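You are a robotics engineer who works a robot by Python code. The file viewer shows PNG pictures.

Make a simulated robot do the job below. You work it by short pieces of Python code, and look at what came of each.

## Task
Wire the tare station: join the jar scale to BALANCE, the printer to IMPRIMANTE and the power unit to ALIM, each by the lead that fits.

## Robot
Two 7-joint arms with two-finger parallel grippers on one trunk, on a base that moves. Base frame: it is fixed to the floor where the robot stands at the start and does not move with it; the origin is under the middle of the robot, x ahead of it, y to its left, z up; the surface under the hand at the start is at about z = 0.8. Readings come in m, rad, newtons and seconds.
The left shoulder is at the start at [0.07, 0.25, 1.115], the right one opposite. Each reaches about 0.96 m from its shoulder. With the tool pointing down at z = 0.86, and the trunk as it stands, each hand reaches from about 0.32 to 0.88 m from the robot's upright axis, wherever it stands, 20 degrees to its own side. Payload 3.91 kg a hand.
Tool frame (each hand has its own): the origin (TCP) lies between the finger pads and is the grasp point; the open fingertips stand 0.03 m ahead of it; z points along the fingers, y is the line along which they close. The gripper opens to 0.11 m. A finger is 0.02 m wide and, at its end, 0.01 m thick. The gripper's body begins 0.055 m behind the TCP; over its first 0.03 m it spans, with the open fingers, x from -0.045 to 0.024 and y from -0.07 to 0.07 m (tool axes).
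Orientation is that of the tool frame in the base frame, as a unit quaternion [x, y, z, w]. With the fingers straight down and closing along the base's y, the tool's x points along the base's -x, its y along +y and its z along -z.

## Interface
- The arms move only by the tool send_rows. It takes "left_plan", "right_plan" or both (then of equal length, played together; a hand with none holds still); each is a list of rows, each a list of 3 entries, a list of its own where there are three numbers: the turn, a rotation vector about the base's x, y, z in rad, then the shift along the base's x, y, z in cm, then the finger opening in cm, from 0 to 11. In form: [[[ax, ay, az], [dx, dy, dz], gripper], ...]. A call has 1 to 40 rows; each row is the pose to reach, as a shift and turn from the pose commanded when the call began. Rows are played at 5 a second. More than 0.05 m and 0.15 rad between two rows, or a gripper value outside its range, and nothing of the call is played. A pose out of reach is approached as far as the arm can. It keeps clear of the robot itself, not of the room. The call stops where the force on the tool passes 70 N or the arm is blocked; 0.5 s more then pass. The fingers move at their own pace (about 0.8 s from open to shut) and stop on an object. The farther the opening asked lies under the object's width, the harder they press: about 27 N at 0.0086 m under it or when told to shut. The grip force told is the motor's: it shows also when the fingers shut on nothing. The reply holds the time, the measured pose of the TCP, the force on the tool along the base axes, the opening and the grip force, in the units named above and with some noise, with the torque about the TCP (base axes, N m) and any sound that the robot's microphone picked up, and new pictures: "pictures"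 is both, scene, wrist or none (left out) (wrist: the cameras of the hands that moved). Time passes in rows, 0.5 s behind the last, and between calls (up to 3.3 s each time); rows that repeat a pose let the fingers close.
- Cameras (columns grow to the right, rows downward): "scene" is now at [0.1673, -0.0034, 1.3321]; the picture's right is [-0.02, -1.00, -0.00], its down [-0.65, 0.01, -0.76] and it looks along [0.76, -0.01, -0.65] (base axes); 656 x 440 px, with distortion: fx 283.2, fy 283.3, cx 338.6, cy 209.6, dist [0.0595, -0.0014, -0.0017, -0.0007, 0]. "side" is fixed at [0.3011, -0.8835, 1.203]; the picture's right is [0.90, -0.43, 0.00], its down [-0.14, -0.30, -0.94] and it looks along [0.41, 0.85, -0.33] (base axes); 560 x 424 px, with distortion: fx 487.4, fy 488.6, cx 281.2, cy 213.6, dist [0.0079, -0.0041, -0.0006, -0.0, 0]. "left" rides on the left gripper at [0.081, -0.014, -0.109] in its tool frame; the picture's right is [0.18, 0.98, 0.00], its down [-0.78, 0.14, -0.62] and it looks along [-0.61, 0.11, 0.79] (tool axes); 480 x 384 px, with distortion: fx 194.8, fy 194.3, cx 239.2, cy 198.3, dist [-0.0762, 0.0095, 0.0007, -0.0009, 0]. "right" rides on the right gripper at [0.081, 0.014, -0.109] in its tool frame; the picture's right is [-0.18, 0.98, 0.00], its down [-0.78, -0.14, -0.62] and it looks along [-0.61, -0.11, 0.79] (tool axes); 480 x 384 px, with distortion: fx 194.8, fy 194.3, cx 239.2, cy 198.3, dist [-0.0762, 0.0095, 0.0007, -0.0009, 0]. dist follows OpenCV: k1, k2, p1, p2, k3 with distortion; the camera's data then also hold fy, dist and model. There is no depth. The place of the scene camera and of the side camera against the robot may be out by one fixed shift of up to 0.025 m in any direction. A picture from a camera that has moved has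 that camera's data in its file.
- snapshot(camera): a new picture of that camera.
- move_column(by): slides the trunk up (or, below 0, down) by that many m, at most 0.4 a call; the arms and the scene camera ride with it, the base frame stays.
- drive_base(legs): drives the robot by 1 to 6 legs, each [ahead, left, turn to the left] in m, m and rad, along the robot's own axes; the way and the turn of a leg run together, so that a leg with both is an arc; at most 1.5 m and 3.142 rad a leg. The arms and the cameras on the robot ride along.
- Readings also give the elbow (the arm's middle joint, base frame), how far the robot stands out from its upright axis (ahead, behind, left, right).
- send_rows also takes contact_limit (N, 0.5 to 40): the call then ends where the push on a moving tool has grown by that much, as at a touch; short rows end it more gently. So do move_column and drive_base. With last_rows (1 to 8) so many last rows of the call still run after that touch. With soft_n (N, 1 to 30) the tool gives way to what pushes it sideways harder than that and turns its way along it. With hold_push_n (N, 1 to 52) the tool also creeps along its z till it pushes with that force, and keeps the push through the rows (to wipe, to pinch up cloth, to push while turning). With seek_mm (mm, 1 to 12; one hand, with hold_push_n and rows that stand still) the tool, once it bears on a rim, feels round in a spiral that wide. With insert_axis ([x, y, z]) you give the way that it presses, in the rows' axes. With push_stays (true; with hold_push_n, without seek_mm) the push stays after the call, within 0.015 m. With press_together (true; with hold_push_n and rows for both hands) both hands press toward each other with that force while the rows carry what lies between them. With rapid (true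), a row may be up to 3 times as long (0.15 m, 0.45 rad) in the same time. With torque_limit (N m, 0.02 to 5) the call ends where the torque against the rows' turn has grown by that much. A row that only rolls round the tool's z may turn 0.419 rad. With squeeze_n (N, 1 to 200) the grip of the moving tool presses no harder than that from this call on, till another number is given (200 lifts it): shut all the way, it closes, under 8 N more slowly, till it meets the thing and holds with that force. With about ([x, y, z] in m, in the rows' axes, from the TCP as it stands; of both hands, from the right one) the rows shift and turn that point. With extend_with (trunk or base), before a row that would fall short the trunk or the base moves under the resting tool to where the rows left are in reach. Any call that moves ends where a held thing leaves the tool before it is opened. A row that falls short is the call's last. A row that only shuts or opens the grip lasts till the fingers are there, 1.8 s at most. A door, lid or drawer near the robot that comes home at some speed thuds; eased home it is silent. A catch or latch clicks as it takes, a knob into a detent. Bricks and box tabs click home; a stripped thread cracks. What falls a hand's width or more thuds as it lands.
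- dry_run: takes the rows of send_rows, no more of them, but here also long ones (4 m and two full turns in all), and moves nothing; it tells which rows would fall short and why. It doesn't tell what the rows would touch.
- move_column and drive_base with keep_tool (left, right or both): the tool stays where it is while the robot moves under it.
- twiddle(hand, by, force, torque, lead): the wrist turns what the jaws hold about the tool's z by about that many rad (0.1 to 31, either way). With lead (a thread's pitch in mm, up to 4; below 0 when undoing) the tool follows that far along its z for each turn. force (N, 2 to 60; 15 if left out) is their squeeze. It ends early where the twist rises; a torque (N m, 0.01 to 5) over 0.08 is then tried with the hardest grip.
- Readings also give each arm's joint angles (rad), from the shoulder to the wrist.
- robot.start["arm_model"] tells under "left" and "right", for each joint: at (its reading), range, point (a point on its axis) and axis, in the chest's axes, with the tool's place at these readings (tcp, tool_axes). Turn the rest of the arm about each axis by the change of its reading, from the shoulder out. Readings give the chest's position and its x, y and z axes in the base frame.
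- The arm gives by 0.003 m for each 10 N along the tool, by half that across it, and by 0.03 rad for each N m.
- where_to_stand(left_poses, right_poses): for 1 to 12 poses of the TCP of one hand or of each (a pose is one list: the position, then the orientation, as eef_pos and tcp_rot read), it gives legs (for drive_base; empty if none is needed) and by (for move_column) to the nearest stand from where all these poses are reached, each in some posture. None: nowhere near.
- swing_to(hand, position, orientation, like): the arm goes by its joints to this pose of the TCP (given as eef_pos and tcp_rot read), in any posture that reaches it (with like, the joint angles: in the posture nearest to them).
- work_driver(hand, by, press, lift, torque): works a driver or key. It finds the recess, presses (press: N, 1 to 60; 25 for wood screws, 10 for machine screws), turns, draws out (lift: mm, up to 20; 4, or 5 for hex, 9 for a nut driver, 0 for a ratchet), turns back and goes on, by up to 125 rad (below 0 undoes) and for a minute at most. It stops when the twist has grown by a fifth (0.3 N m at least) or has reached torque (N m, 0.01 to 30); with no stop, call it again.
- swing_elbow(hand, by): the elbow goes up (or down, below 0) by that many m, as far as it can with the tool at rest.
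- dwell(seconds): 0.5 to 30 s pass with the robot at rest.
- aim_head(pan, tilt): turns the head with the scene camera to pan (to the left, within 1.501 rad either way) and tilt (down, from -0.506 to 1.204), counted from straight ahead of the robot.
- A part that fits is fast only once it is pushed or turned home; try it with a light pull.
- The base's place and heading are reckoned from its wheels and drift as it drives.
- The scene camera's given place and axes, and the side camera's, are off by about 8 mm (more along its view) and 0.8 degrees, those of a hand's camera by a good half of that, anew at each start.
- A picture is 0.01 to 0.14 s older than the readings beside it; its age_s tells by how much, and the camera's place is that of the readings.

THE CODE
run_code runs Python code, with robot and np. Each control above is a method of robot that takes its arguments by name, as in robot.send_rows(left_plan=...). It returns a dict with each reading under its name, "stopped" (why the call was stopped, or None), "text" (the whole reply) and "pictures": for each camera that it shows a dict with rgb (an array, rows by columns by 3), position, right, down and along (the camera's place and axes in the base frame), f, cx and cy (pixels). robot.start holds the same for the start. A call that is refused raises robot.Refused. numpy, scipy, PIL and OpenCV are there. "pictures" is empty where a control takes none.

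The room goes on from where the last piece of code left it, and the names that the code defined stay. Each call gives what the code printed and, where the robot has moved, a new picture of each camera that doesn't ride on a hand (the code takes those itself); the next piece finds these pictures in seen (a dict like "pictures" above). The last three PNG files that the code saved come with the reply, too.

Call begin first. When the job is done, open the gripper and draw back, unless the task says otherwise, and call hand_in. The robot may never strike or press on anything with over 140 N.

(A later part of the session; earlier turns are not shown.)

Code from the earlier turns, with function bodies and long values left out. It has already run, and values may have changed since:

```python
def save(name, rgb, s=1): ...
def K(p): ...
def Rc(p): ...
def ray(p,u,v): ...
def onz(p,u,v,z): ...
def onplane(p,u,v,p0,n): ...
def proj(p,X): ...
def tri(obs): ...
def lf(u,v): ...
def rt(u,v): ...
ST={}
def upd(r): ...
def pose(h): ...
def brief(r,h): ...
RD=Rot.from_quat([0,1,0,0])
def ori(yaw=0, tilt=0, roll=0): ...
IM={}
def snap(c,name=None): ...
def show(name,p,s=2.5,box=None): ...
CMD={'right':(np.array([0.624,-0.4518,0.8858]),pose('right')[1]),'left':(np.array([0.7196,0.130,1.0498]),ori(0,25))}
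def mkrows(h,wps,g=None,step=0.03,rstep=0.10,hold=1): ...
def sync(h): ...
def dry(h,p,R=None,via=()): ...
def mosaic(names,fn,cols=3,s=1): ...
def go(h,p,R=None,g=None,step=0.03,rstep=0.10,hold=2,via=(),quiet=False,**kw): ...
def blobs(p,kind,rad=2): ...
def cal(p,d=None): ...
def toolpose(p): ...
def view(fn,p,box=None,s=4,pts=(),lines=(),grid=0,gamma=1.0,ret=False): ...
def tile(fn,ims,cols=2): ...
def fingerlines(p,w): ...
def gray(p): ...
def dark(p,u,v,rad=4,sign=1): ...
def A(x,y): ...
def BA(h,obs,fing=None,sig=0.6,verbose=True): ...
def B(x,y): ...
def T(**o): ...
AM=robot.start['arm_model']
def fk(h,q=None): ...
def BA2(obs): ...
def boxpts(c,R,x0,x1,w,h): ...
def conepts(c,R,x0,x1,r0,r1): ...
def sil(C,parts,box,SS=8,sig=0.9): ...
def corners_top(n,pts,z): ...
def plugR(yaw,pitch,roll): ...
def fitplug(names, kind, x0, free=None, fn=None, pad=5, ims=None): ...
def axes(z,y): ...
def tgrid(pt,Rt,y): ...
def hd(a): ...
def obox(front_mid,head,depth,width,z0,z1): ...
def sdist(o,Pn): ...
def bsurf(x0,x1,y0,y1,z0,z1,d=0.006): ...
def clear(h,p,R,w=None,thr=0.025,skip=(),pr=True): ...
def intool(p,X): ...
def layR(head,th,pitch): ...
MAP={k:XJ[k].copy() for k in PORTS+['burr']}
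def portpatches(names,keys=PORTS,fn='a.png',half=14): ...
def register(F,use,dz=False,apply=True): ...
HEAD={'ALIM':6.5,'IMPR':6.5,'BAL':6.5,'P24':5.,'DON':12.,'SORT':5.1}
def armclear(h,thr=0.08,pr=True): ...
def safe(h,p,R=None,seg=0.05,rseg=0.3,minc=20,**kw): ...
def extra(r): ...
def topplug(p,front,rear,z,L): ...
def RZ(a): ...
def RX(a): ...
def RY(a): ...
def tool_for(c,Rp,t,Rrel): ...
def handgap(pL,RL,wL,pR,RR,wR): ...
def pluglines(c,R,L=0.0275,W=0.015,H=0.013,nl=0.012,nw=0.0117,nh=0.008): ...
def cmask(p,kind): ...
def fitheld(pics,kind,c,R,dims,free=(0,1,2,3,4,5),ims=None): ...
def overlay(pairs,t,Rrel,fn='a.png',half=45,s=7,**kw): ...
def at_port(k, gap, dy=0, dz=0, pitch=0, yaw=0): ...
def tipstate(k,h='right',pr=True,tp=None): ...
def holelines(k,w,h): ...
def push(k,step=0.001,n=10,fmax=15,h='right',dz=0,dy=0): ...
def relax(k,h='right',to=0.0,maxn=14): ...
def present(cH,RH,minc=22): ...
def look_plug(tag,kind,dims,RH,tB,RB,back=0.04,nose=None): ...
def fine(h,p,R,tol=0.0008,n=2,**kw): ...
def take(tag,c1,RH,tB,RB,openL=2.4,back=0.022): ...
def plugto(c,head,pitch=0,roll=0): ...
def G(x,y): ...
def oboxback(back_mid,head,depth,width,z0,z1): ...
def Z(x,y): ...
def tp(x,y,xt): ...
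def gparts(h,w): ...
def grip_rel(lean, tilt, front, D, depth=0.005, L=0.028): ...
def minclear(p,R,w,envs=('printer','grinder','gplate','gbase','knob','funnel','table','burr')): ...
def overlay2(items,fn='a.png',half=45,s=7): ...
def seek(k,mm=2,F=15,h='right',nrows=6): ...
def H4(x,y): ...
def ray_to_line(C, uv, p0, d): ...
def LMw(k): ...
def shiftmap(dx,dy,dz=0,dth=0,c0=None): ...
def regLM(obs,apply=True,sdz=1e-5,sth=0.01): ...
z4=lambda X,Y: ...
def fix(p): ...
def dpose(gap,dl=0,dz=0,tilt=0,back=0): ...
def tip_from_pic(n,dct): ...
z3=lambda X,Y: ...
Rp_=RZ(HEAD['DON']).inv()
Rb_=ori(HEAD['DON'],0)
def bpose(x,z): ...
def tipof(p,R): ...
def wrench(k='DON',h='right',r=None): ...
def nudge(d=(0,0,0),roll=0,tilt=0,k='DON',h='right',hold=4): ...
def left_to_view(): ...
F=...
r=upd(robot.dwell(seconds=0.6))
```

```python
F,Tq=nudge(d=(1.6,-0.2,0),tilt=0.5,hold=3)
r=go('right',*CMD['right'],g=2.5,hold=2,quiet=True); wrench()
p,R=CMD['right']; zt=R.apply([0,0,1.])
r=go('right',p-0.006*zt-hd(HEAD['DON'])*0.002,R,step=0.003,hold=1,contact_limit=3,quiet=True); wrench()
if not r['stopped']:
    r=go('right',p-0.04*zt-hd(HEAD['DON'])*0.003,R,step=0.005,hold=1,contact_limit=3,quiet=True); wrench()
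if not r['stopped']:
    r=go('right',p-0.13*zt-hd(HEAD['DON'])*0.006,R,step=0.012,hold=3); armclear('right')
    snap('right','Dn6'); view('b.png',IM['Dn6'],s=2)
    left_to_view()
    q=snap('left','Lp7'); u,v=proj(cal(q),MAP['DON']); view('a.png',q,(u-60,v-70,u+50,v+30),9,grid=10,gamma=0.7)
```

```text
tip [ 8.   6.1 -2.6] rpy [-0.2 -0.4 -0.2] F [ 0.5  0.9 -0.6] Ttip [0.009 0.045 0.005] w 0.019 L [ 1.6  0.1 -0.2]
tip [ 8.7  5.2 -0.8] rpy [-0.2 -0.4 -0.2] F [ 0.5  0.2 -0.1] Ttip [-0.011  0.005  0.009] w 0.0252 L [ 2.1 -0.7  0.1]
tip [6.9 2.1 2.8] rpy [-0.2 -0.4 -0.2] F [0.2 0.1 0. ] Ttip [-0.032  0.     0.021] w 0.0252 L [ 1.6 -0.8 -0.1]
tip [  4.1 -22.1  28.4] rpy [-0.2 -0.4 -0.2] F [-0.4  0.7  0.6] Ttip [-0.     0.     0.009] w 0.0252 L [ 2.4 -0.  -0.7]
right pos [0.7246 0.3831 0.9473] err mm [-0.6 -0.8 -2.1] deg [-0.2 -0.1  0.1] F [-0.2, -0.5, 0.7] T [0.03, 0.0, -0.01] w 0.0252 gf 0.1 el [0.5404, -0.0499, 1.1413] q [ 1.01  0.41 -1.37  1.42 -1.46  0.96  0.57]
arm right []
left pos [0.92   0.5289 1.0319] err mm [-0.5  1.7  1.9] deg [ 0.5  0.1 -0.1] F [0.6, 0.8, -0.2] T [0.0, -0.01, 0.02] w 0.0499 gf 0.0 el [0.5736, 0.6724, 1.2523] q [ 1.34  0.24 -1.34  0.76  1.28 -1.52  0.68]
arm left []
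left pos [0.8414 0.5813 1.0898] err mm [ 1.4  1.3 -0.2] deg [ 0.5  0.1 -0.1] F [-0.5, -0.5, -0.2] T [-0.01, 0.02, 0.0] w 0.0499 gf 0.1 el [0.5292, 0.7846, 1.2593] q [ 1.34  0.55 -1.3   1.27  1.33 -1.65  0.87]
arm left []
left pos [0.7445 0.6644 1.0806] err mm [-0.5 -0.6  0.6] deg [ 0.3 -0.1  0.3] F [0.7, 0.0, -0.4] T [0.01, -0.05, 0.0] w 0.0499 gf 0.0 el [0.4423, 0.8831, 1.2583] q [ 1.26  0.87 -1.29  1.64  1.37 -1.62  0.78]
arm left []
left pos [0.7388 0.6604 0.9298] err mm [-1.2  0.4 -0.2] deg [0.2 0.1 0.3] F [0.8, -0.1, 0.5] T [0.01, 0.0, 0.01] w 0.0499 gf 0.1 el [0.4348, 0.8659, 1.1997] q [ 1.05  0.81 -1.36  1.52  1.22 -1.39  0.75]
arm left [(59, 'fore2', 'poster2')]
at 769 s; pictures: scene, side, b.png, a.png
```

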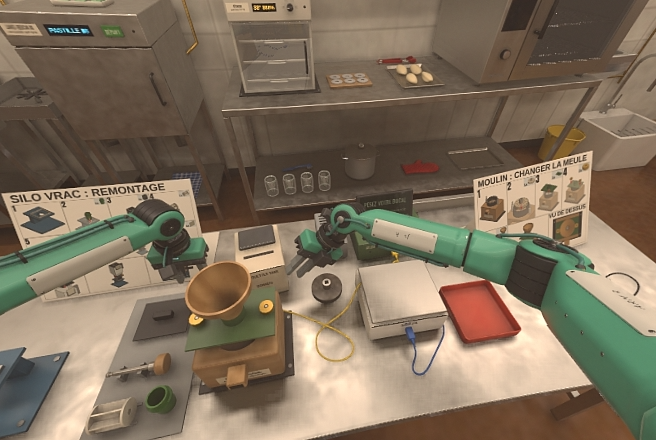

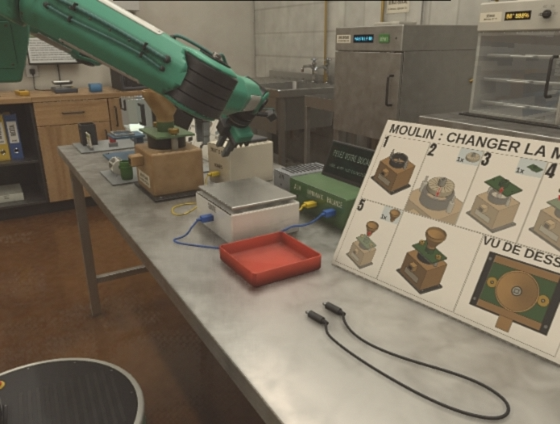

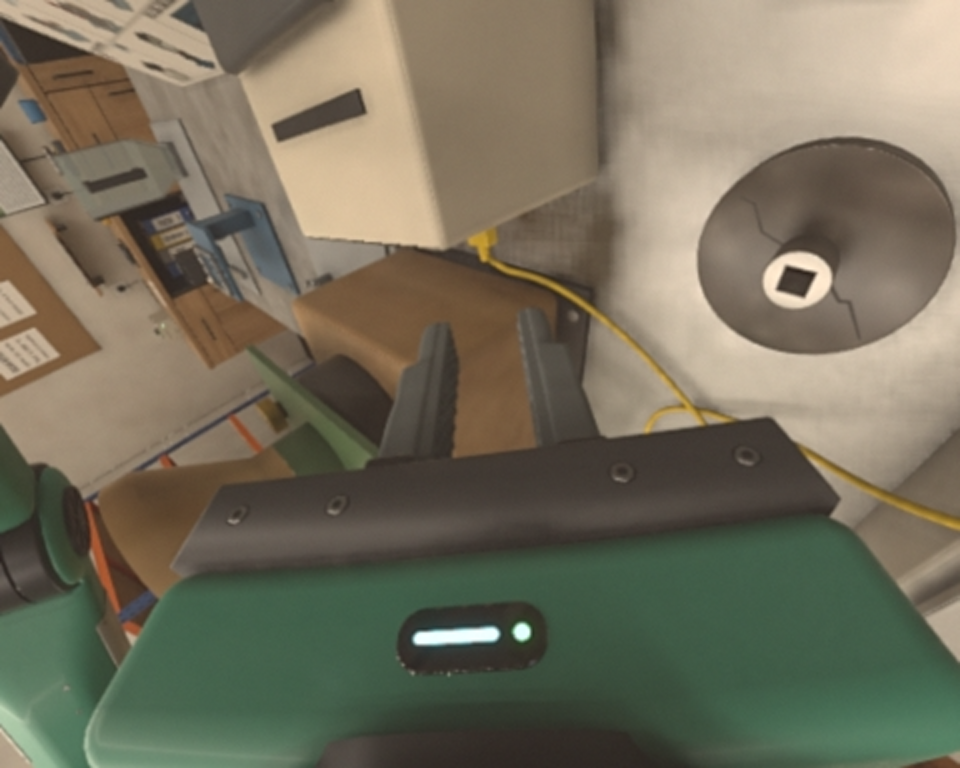

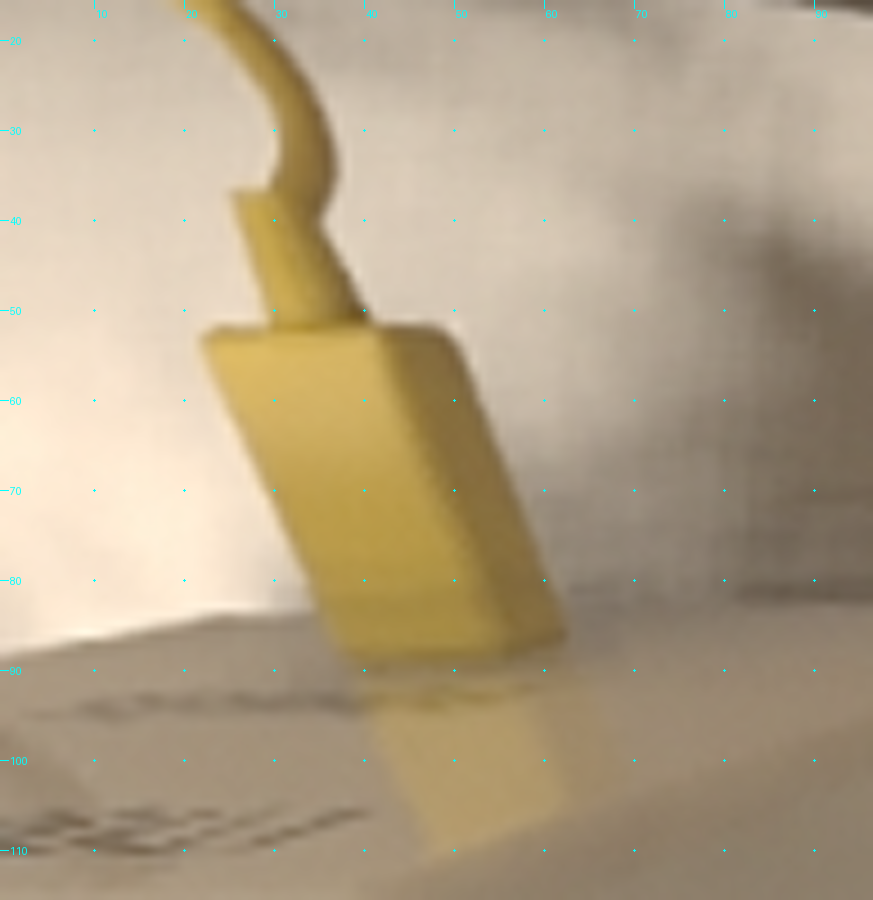

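```python
safe('left',[0.72,0.70,1.20],ori(0,0),seg=0.1)
safe('left',[0.56,0.70,1.25],ori(0,0),seg=0.1)
p,R=CMD['right']
safe('right',p+[-0.02,-0.06,0.14],R,seg=0.1)
safe('right',[0.62,0.05,1.20],ori(-170,0),seg=0.1)
print(AM['right']['range'],AM['left']['range']); print(AM['right']['at'],AM['left']['at'])
r=upd(robot.drive_base(legs=[[-0.015,-0.58,0]])); extra(r); sync('left'); sync('right'); print(r['stopped'],ST['robot x, y, heading'],pose('right')[0],pose('left')[0],ST['right_joint angles'])
```

```text
left pos [0.7195 0.7022 1.1992] err mm [-0.5  2.2 -0.8] deg [0.1 0.  0.1] F [-0.1, -0.2, 0.3] T [-0.02, -0.02, -0.02] w 0.0499 gf 0.0 el [0.418, 0.9081, 1.3052] q [ 1.41  0.97 -1.21  1.71  1.51 -1.81  0.67]
arm left []
left pos [0.5606 0.6997 1.2508] err mm [ 0.6 -0.3  0.8] deg [0.1 0.  0.1] F [-0.5, -0.3, 0.4] T [0.01, 0.0, 0.0] w 0.0499 gf 0.1 el [0.3195, 0.9581, 1.3286] q [ 1.42  1.26 -1.09  2.18  1.72 -1.87  0.89]
arm left []
right pos [0.7029 0.3234 1.0876] err mm [-2.3 -0.5 -1.8] deg [-0.3 -0.   0. ] F [-0.6, -0.7, 0.2] T [0.0, -0.01, 0.01] w 0.0252 gf 0.1 el [0.5347, -0.1243, 1.2077] q [ 1.15  0.61 -1.29  1.71 -1.39  1.09  0.75]
arm right []
right pos [0.6181 0.0483 1.1985] err mm [-1.9 -1.7 -1.5] deg [-0.4 -0.2  0.1] F [-0.9, 0.3, 0.1] T [-0.02, -0.02, 0.01] w 0.0252 gf 0.1 el [0.425, -0.2663, 1.3324] q [ 1.52  1.12 -1.35  2.15 -1.5   1.73  0.9 ]
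arm right []
[[-1.15192, 2.96706], [-0.40143, 2.56563], [-2.56563, 2.56563], [0.03491, 2.51327], [-2.86234, 2.86234], [-2.00713, 2.00713], [-3.00197, 3.00197]] [[-1.15192, 2.96706], [-0.40143, 2.56563], [-2.56563, 2.56563], [0.03491, 2.51327], [-2.86234, 2.86234], [-2.00713, 2.00713], [-3.00197, 3.00197]]
[1.6427, 1.16518, -1.139, 1.97519, -1.33483, 2.01097, -2.27277] [1.80799, 0.34558, -1.26257, 1.14529, 1.62211, -2.01236, 0.84683]
None [0.1429, -0.2667, 0.045] [ 0.6229 -0.5435  1.1994] [0.5654 0.1076 1.2524] [1.518, 1.121, -1.354, 2.154, -1.504, 1.728, 0.906]
at 787 s; pictures: scene, side
```

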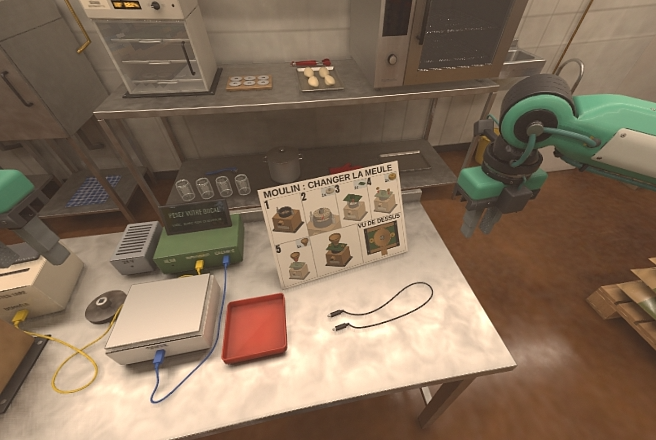

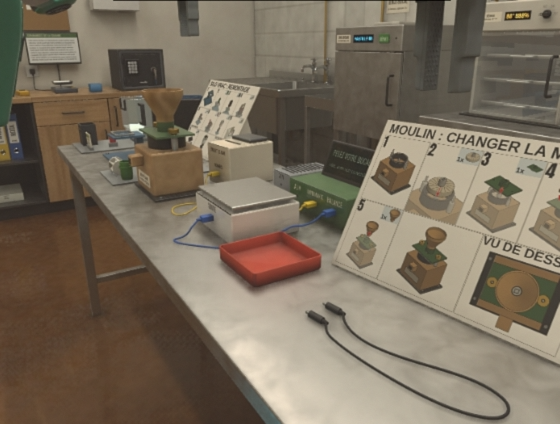

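```python
q=list(ST['right_joint angles']); like=q[:4]+[q[4]+np.pi,-q[5],0.9]
try:
    r=upd(robot.swing_to(hand='right',position=[0.62,-0.54,1.22],orientation=ori(10,0).as_quat().tolist(),like=like)); extra(r); sync('right'); print(pose('right')[0],ST['right_joint angles'],r['stopped'])
except robot.Refused as e: print('refused',e)
```

```text
[ 0.6193 -0.5409  1.2205] [1.525, 1.114, -1.302, 2.149, 1.677, -1.768, 0.908] None
at 793 s; pictures: scene, side
```

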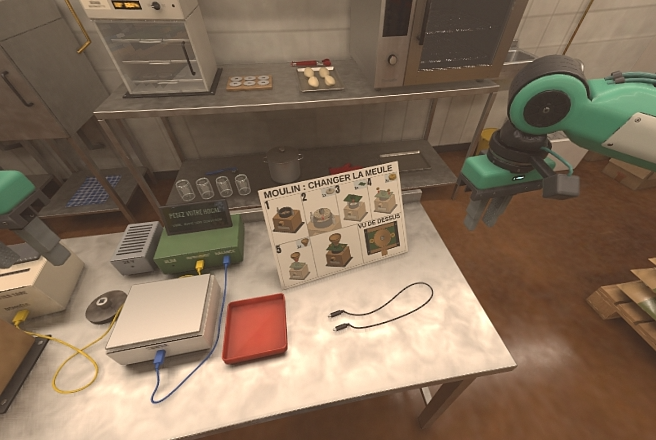

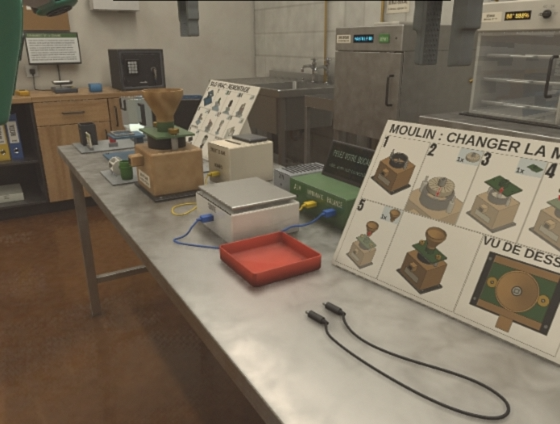

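```python
go('right',[0.62,-0.64,1.20],ori(40,0),hold=0,quiet=True)
dry('left',[0.63,-0.33,0.88],ori(100,0),via=[([0.60,-0.15,1.10],ori(50,0)),([0.63,-0.31,0.98],ori(100,0))])
safe('left',[0.60,-0.15,1.10],ori(50,0),seg=0.12,rseg=0.5)
safe('left',[0.645,-0.31,0.90],ori(100,0),seg=0.12,rseg=0.5)
q=snap('left','K0'); view('a.png',q,s=2,grid=20)
```

```text
every row is in reach
left pos [ 0.5993 -0.147   1.0997] err mm [-0.7  3.  -0.3] deg [ 0.1  0.  -0.2] F [-0.5, 0.3, 0.0] T [-0.03, 0.02, 0.02] w 0.0499 gf 0.0 el [0.517, 0.2114, 1.2297] q [ 1.24  0.59 -1.34  2.09  1.35 -1.75  2.27]
arm left []
left pos [ 0.6453 -0.3074  0.8976] err mm [ 0.3  2.6 -2.4] deg [-0.1  0.1 -0.2] F [0.3, 0.6, 0.9] T [-0.01, -0.01, 0.03] w 0.0499 gf 0.0 el [0.5203, 0.0451, 1.1037] q [ 0.94  0.15 -1.43  1.52  0.94 -1.56  3.02]
arm left []
at 803 s; pictures: scene, side, a.png
```

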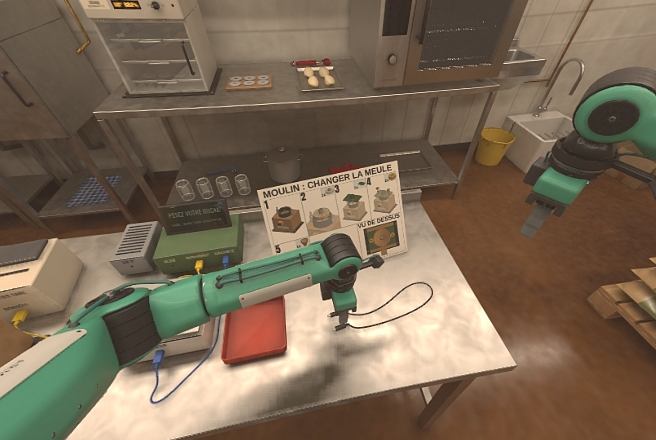

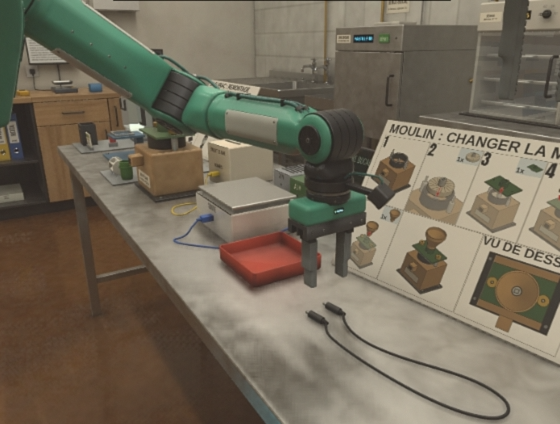

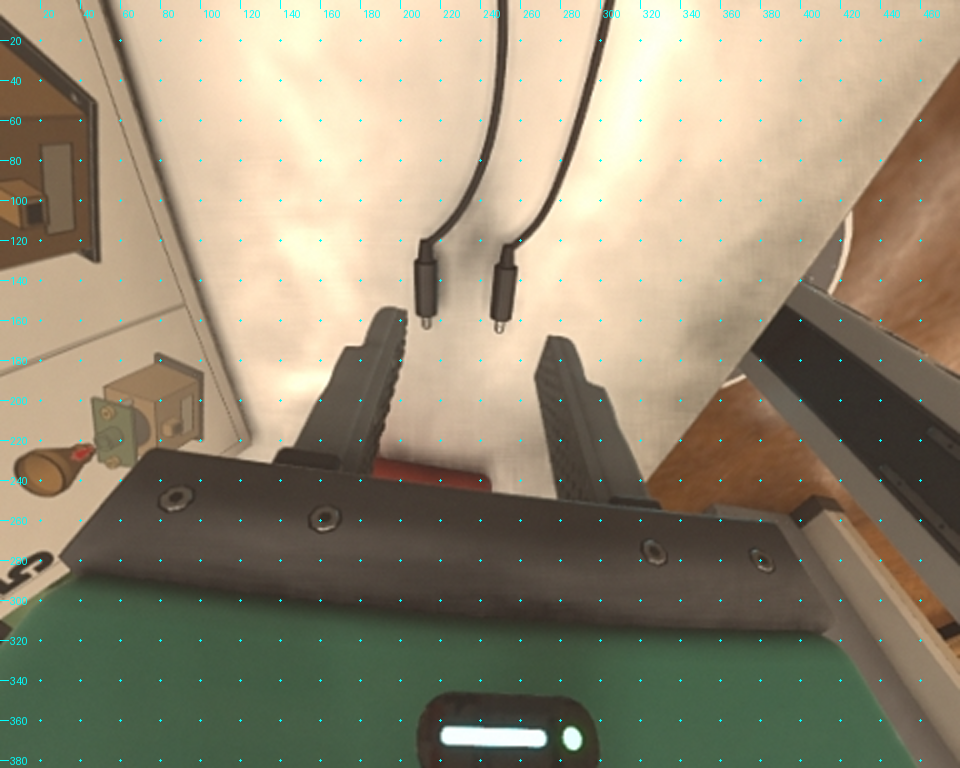

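```python
view('a.png',IM['K0'],(195,110,275,175),14,grid=5,gamma=0.7)
```

```text
at 803 s; pictures: a.png
```

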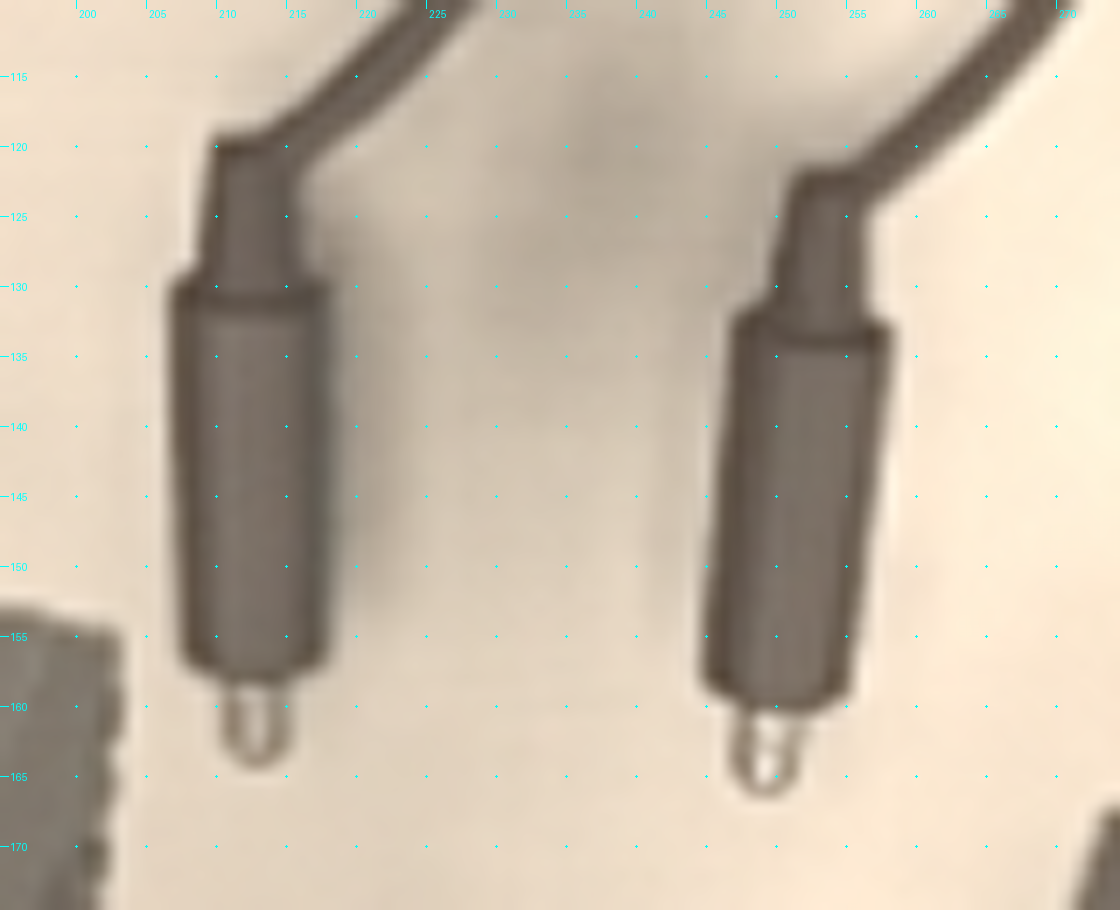

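```python
K0=IM['K0']; C=cal(K0)
cN,hN=topplug(K0,(249.9,158.5),(252.7,132.2),0.806,0.03)
cF,hF=topplug(K0,(212.9,156.5),(212.5,129.5),0.806,0.03)
print('dia',np.linalg.norm(onz(C,246,145,0.806)-onz(C,257,146,0.806)),'nose',np.linalg.norm(onz(C,249.1,166.4,0.806)-onz(C,249.9,158.5,0.806)),'nose dia',np.linalg.norm(onz(C,246.9,163,0.806)-onz(C,251.8,163.5,0.806)),'boot',np.linalg.norm(onz(C,253.5,121.7,0.806)-onz(C,252.7,132.2,0.806)))
dry('left',[cN[0],cN[1],0.832],ori(hN,0))
```

```text
len 0.028562187780260595
centre [ 0.6308 -0.3057  0.806 ] head 107.175778372744
len 0.02889663656056348
centre [ 0.6682 -0.2942  0.806 ] head 107.07274700712667
dia 0.011278971945223383 nose 0.009558425922964617 nose dia 0.005339067100529732 boot 0.010199288707063913
every row is in reach
at 803 s; pictures: scene, side
```

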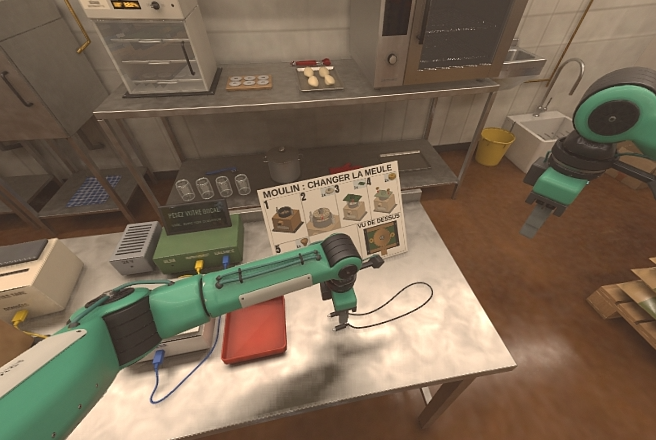

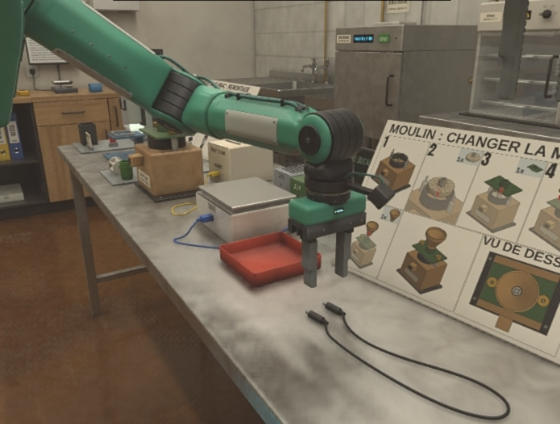

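```python
Dk=0.016
pk=cN-hd(hN)*(Dk-0.014); Rk=ori(hN,0)
go('left',[pk[0],pk[1],0.87],Rk,g=2.6,step=0.015,hold=0,quiet=True)
fine('left',np.array([pk[0],pk[1],0.848]),Rk,step=0.01); print(ST['left_joint angles']); armclear('left')
q=snap('left','K1'); u,v=proj(cal(q),cN)
view('a.png',q,(u-45,v-40,u+45,v+35),12,grid=5,gamma=0.7,pts=[cN+hd(hN)*0.014,cN-hd(hN)*0.014])
```

```text
left fine err [0.7 0.1 0.8] [ 0.  -0.3  0.2] F [-1.0, 1.0, 0.3]
[0.642, 0.086, -1.157, 1.468, 0.611, -1.663, 2.957]
arm left []
at 807 s; pictures: scene, side, a.png
```

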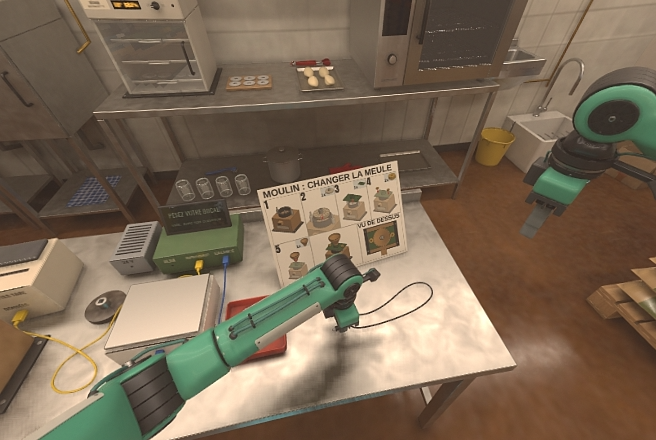

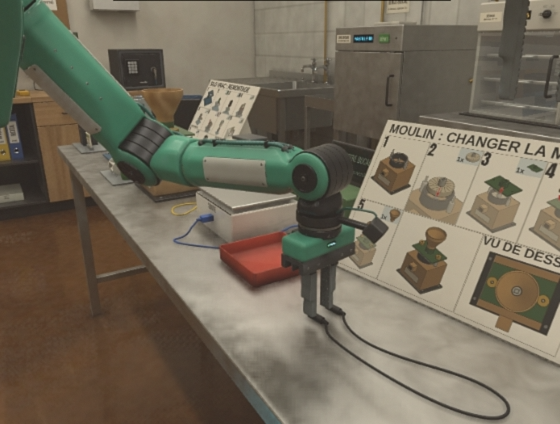

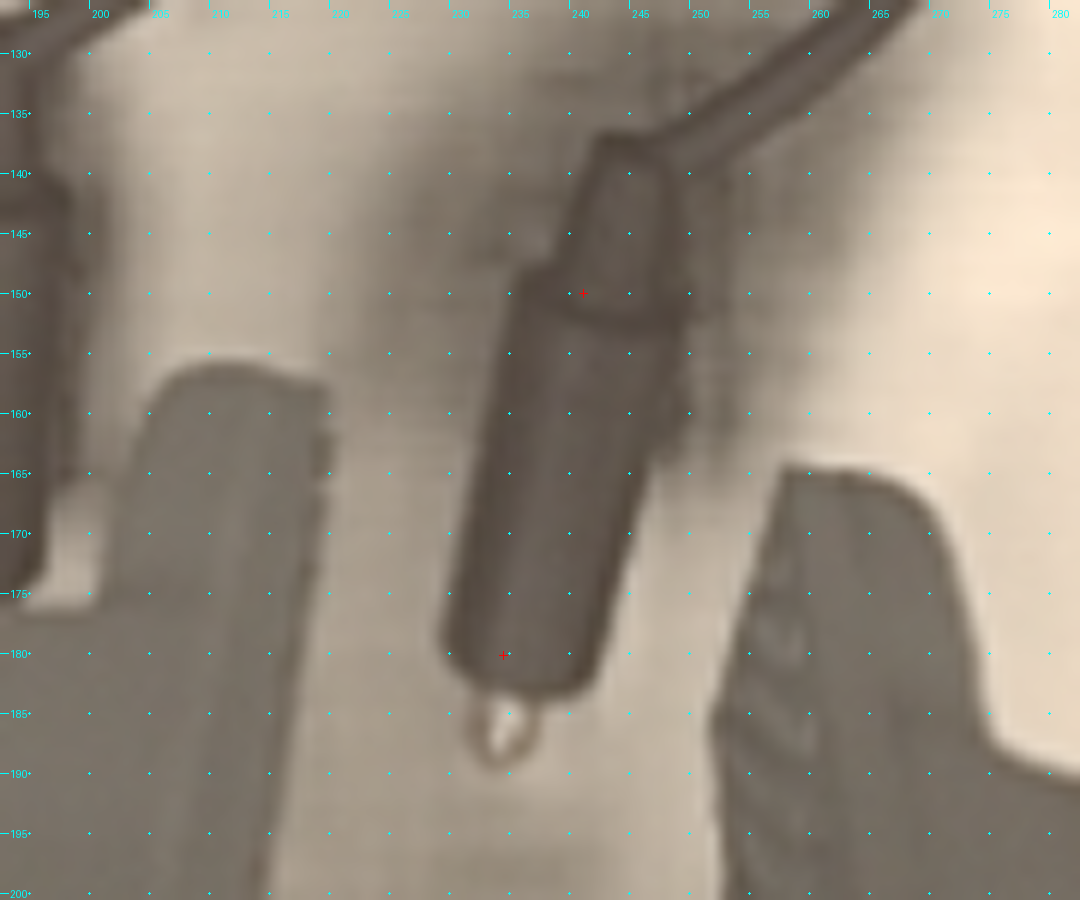

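```python
cN,hN=topplug(q,(235.6,180.7),(242.6,149.7),0.8055,0.03)
pk=cN-hd(hN)*(Dk-0.014); Rk=ori(107.2,0)
fine('left',np.array([pk[0],pk[1],0.838]),Rk,step=0.005)
r=go('left',[pk[0],pk[1],0.827],Rk,step=0.001,hold=1,contact_limit=1.5); armclear('left')
r=upd(robot.dwell(seconds=0.5)); print(r['left_wrist_force'],pose('left')[0])
q=snap('left','K2'); view('a.png',q,(195,130,285,215),11,grid=5,gamma=0.7)
```

```text
len 0.028941280786916483
centre [ 0.6297 -0.3058  0.8055] head 107.12776314559665
left fine err [0.8 0.8 0.5] [-0.1  0.4 -0.4] F [0.0, 0.5, -0.4]
RESYNC stopped in row 11 (left hand): the force on the tool changed by as much as was asked; the commanded pose now lies on the row's line, as far along as the tool got [0.0006 0.0002 0.0033] [-0.0025  0.0068 -0.0036]
left pos [ 0.6309 -0.3075  0.8303] err mm [0.6 0.2 3.3] deg [-0.1  0.4 -0.2] F [-0.5, 0.6, 0.6] T [0.0, 0.02, -0.04] w 0.0257 gf 0.1 el [0.4347, 0.0102, 1.0127] q [ 0.61  0.07 -1.14  1.43  0.58 -1.64  2.92]
  >> stopped in row 11 (left hand): the force on the tool changed by as much as was asked; the commanded pose now lies on the row's line, as far along as the tool got
arm left []
[0.2, -0.8, 0.1] [ 0.631  -0.3076  0.8303]
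at 813 s; pictures: scene, side, a.png
```

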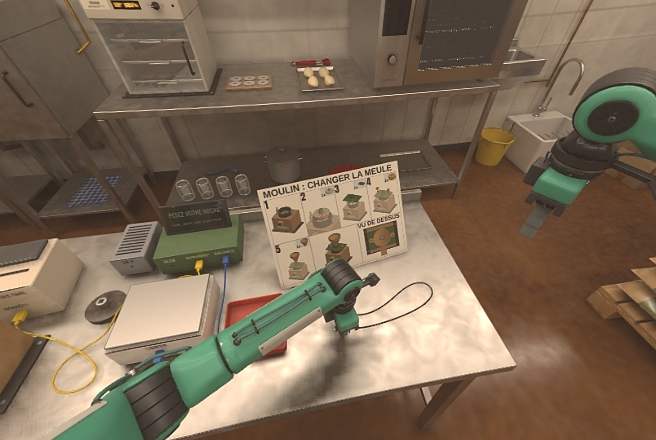

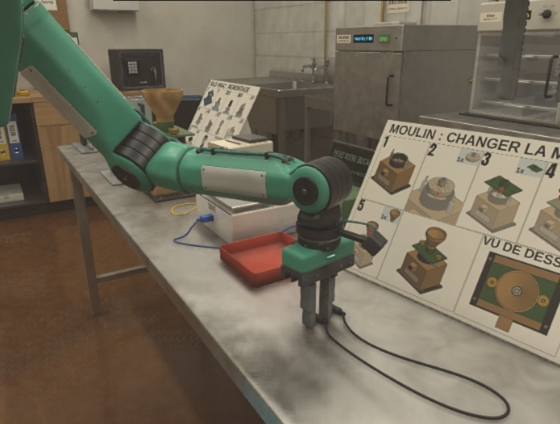

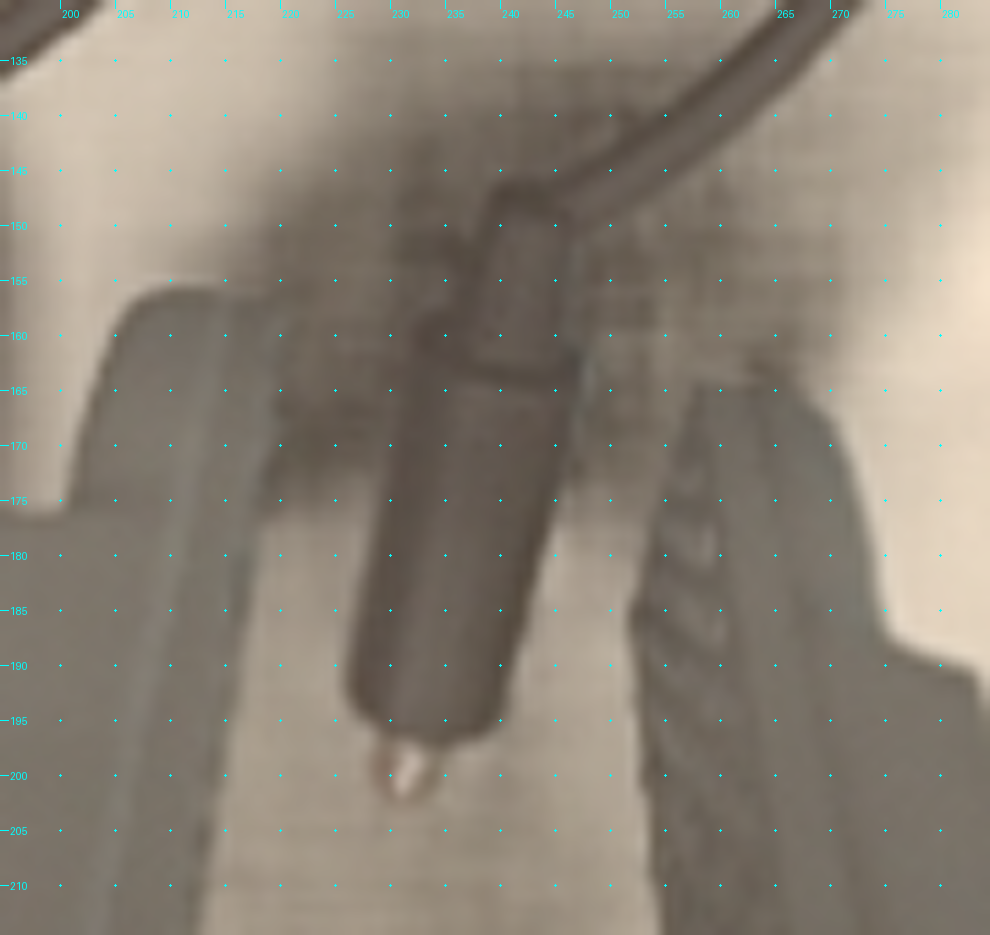

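```python
r=go('left',*CMD['left'],g=0.0,hold=3); snap('left','K3')
r=go('left',CMD['left'][0]+[0,0,0.04],step=0.008,hold=3); armclear('left')
q=snap('left','K4')
tile('a.png',[view(None,IM[n],(205,135,270,210),10,grid=5,gamma=0.7,ret=True) for n in('K3','K4')]); view('b.png',q,s=2)
```

```text
left pos [ 0.6308 -0.3074  0.8304] err mm [-0.1  0.1  0.1] deg [ 0.1 -0.5  0. ] F [-0.7, 0.1, -0.3] T [0.0, 0.01, -0.02] w 0.0105 gf 26.8 el [0.4344, 0.012, 1.0135] q [ 0.61  0.07 -1.14  1.43  0.57 -1.64  2.92]
left pos [ 0.6314 -0.3076  0.8711] err mm [ 0.5 -0.1  0.8] deg [ 0.1 -0.4  0. ] F [0.3, -0.3, 0.0] T [0.01, 0.01, 0.0] w 0.0105 gf 26.9 el [0.4414, 0.01, 1.0217] q [ 0.63  0.08 -1.11  1.51  0.59 -1.73  2.94]
arm left []
at 816 s; pictures: scene, side, a.png, b.png
```

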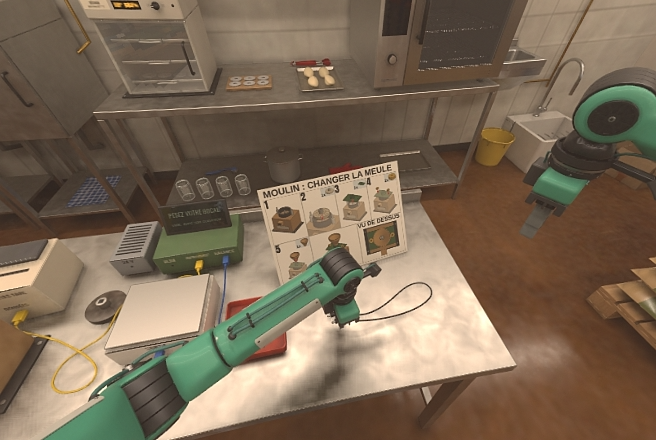

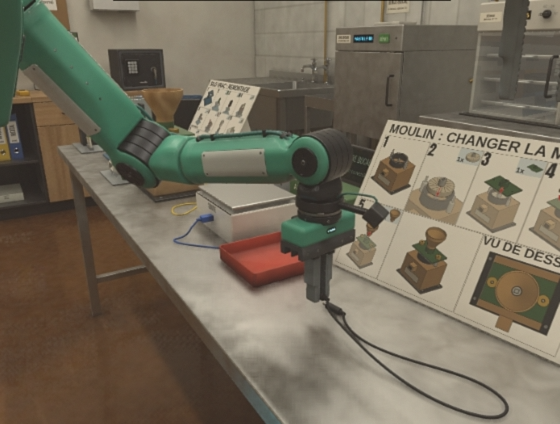

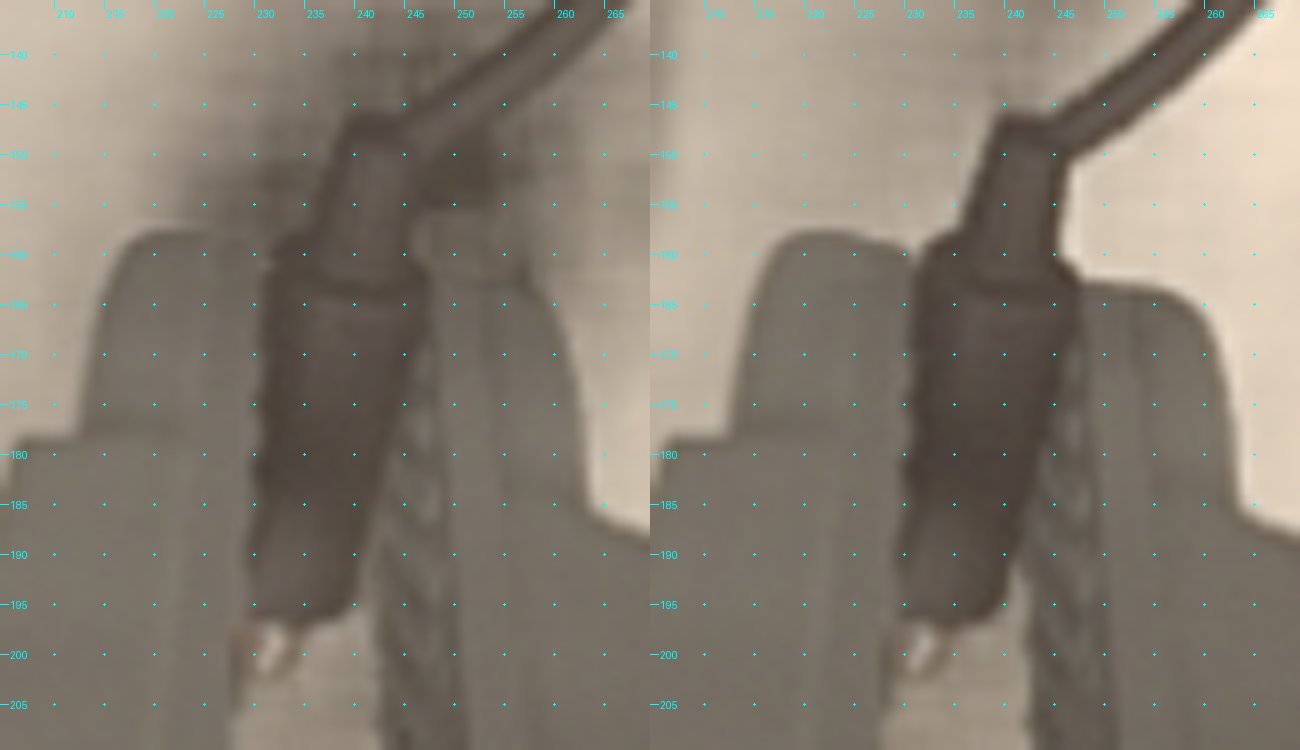

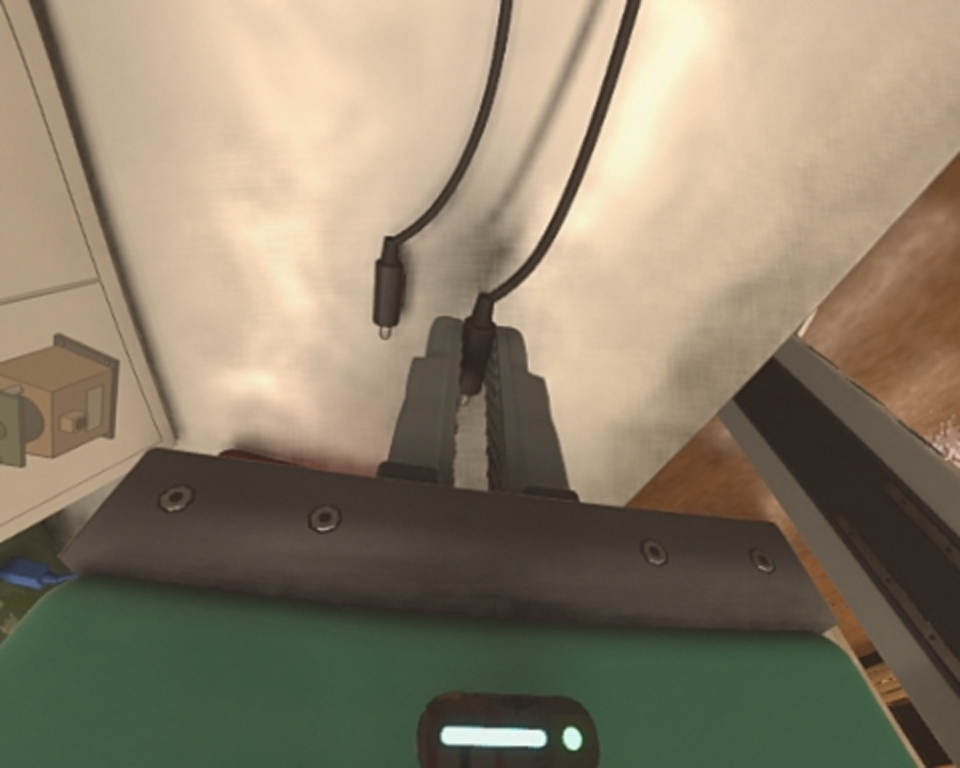

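```python
def in_tool(p,uv,z):
    pt,Rt=toolpose(p); X=onplane(cal(p),*uv,pt+Rt.apply([0,0,z]),Rt.apply([0,0,1.])); return Rt.inv().apply(X-pt)
for uv in((233.3,194),(239.3,160.8),(231.2,202.3)): print((in_tool(IM['K4'],uv,0.0248)*1000).round(1))
HL=dict(t=np.array([-0.002,0,0.0248]),R=RD.inv(),L=0.028,nl=0.0095)
safe('left',[0.60,-0.25,0.93],ori(90,0),seg=0.04)
r=upd(robot.swing_elbow(hand='left',by=0.10)); extra(r); sync('left'); print(ST['left_elbow'],ST['left_joint angles'])
safe('left',[0.56,-0.12,0.97],ori(60,0),seg=0.04)
```

```text
[-16.8   0.6  24.8]
[12.3 -0.3 24.8]
[-25.3   0.4  24.8]
left pos [ 0.6007 -0.2506  0.9285] err mm [ 0.7 -0.6 -1.5] deg [ 0.1 -0.1  0.2] F [0.3, 0.0, 0.6] T [0.03, -0.01, -0.01] w 0.0105 gf 27.0 el [0.4445, 0.0761, 1.0335] q [ 0.66  0.24 -1.11  1.8   0.72 -1.85  2.74]
arm left []
[0.5206, 0.1142, 1.1362] [1.014, 0.332, -1.517, 1.798, 1.023, -1.557, 2.978]
left pos [ 0.5585 -0.1198  0.9726] err mm [-1.5  0.2  2.6] deg [ 0.2 -0.1  0.5] F [0.0, -0.8, -0.3] T [0.0, 0.03, 0.02] w 0.0105 gf 26.9 el [0.4721, 0.2399, 1.19] q [ 1.1   0.7  -1.56  2.13  1.11 -1.52  2.45]
arm left []
at 824 s; pictures: scene, side
```

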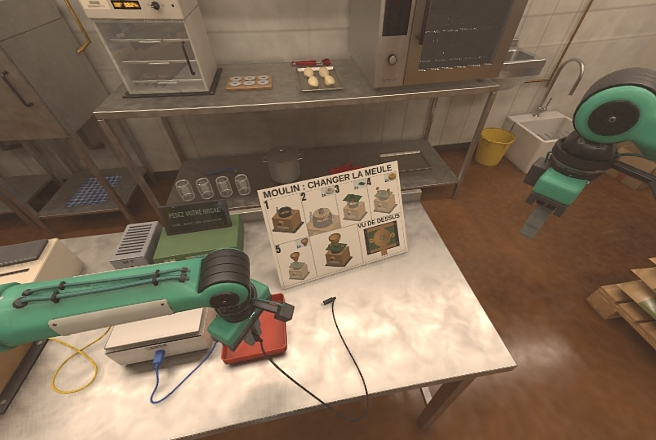

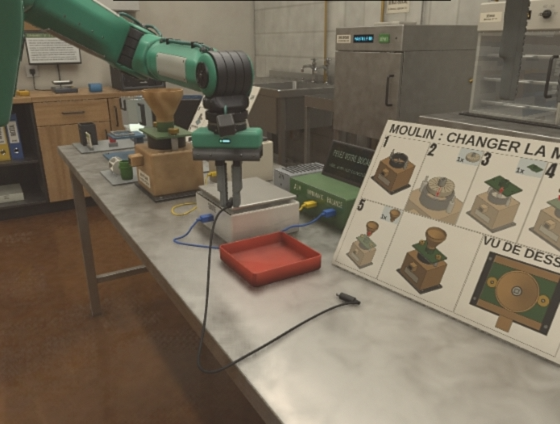

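```python
sc=snap('scene','s3'); X=onz(sc,329,301,0.806); print(X,onz(sc,323,304,0.806),onz(sc,335,298,0.806))
ph=np.array([0.70,-0.30,0.91]); Rh=ori(115,0)
clear('right',ph,Rh,0.026,thr=0.05); handgap(*pose('left'),0.01,ph,Rh,0.026)
dry('right',ph,Rh,via=[([0.66,-0.42,1.08],ori(100,0))])
safe('right',[0.66,-0.42,1.08],ori(100,0),seg=0.12,rseg=0.5)
safe('right',ph,Rh,seg=0.1,rseg=0.5)
q=snap('right','K5'); view('a.png',q,s=2,grid=20)
```

```text
[ 0.7175 -0.2641  0.806 ] [ 0.7093 -0.247   0.806 ] [ 0.7258 -0.2816  0.806 ]
clear [(34, 'rail', 'poster'), (35, 'hous', 'poster'), (49, 'wrist', 'poster')]
hands []
every row is in reach
right pos [ 0.6587 -0.4182  1.0807] err mm [-1.3  1.8  0.7] deg [-0.2 -0.  -0.4] F [-0.6, 0.9, 0.0] T [0.0, 0.04, 0.03] w 0.0252 gf 0.0 el [0.5212, -0.7656, 1.2613] q [ 1.31  0.78 -1.44  2.01  1.38 -1.61 -0.48]
arm right []
right pos [ 0.6998 -0.2976  0.9109] err mm [-0.2  2.4  0.9] deg [-0.1 -0.4 -0.5] F [-0.5, 1.3, 0.0] T [0.02, -0.02, -0.03] w 0.0252 gf 0.1 el [0.5662, -0.6391, 1.1814] q [ 1.14  0.41 -1.6   1.58  1.16 -1.38 -0.73]
arm right [(65, 'fore2', 'poster')]
at 832 s; pictures: scene, side, a.png
```

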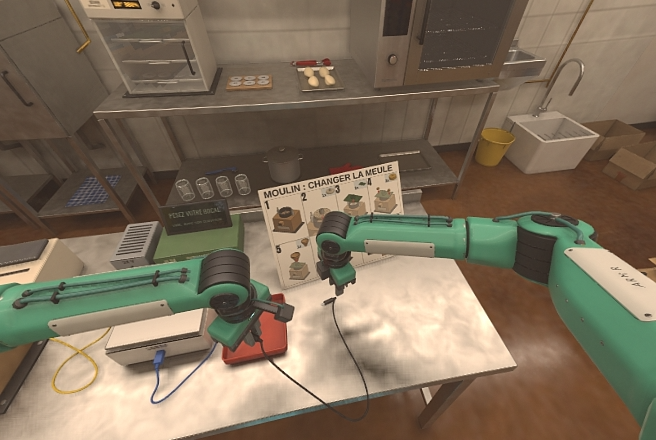

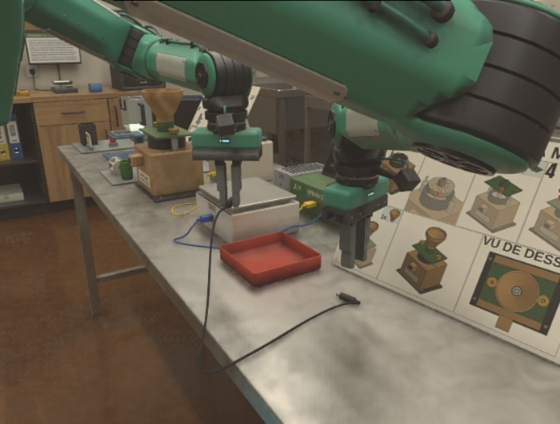

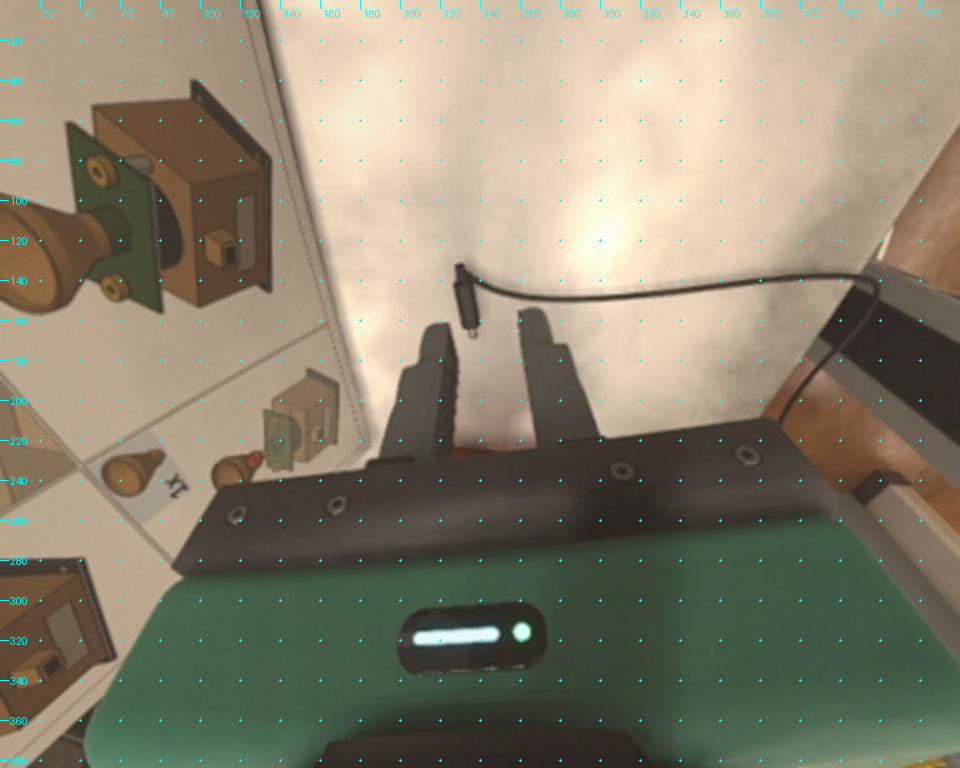

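```python
view('a.png',IM['K5'],(215,122,280,175),16,grid=5,gamma=0.7)
```

```text
at 832 s; pictures: a.png
```

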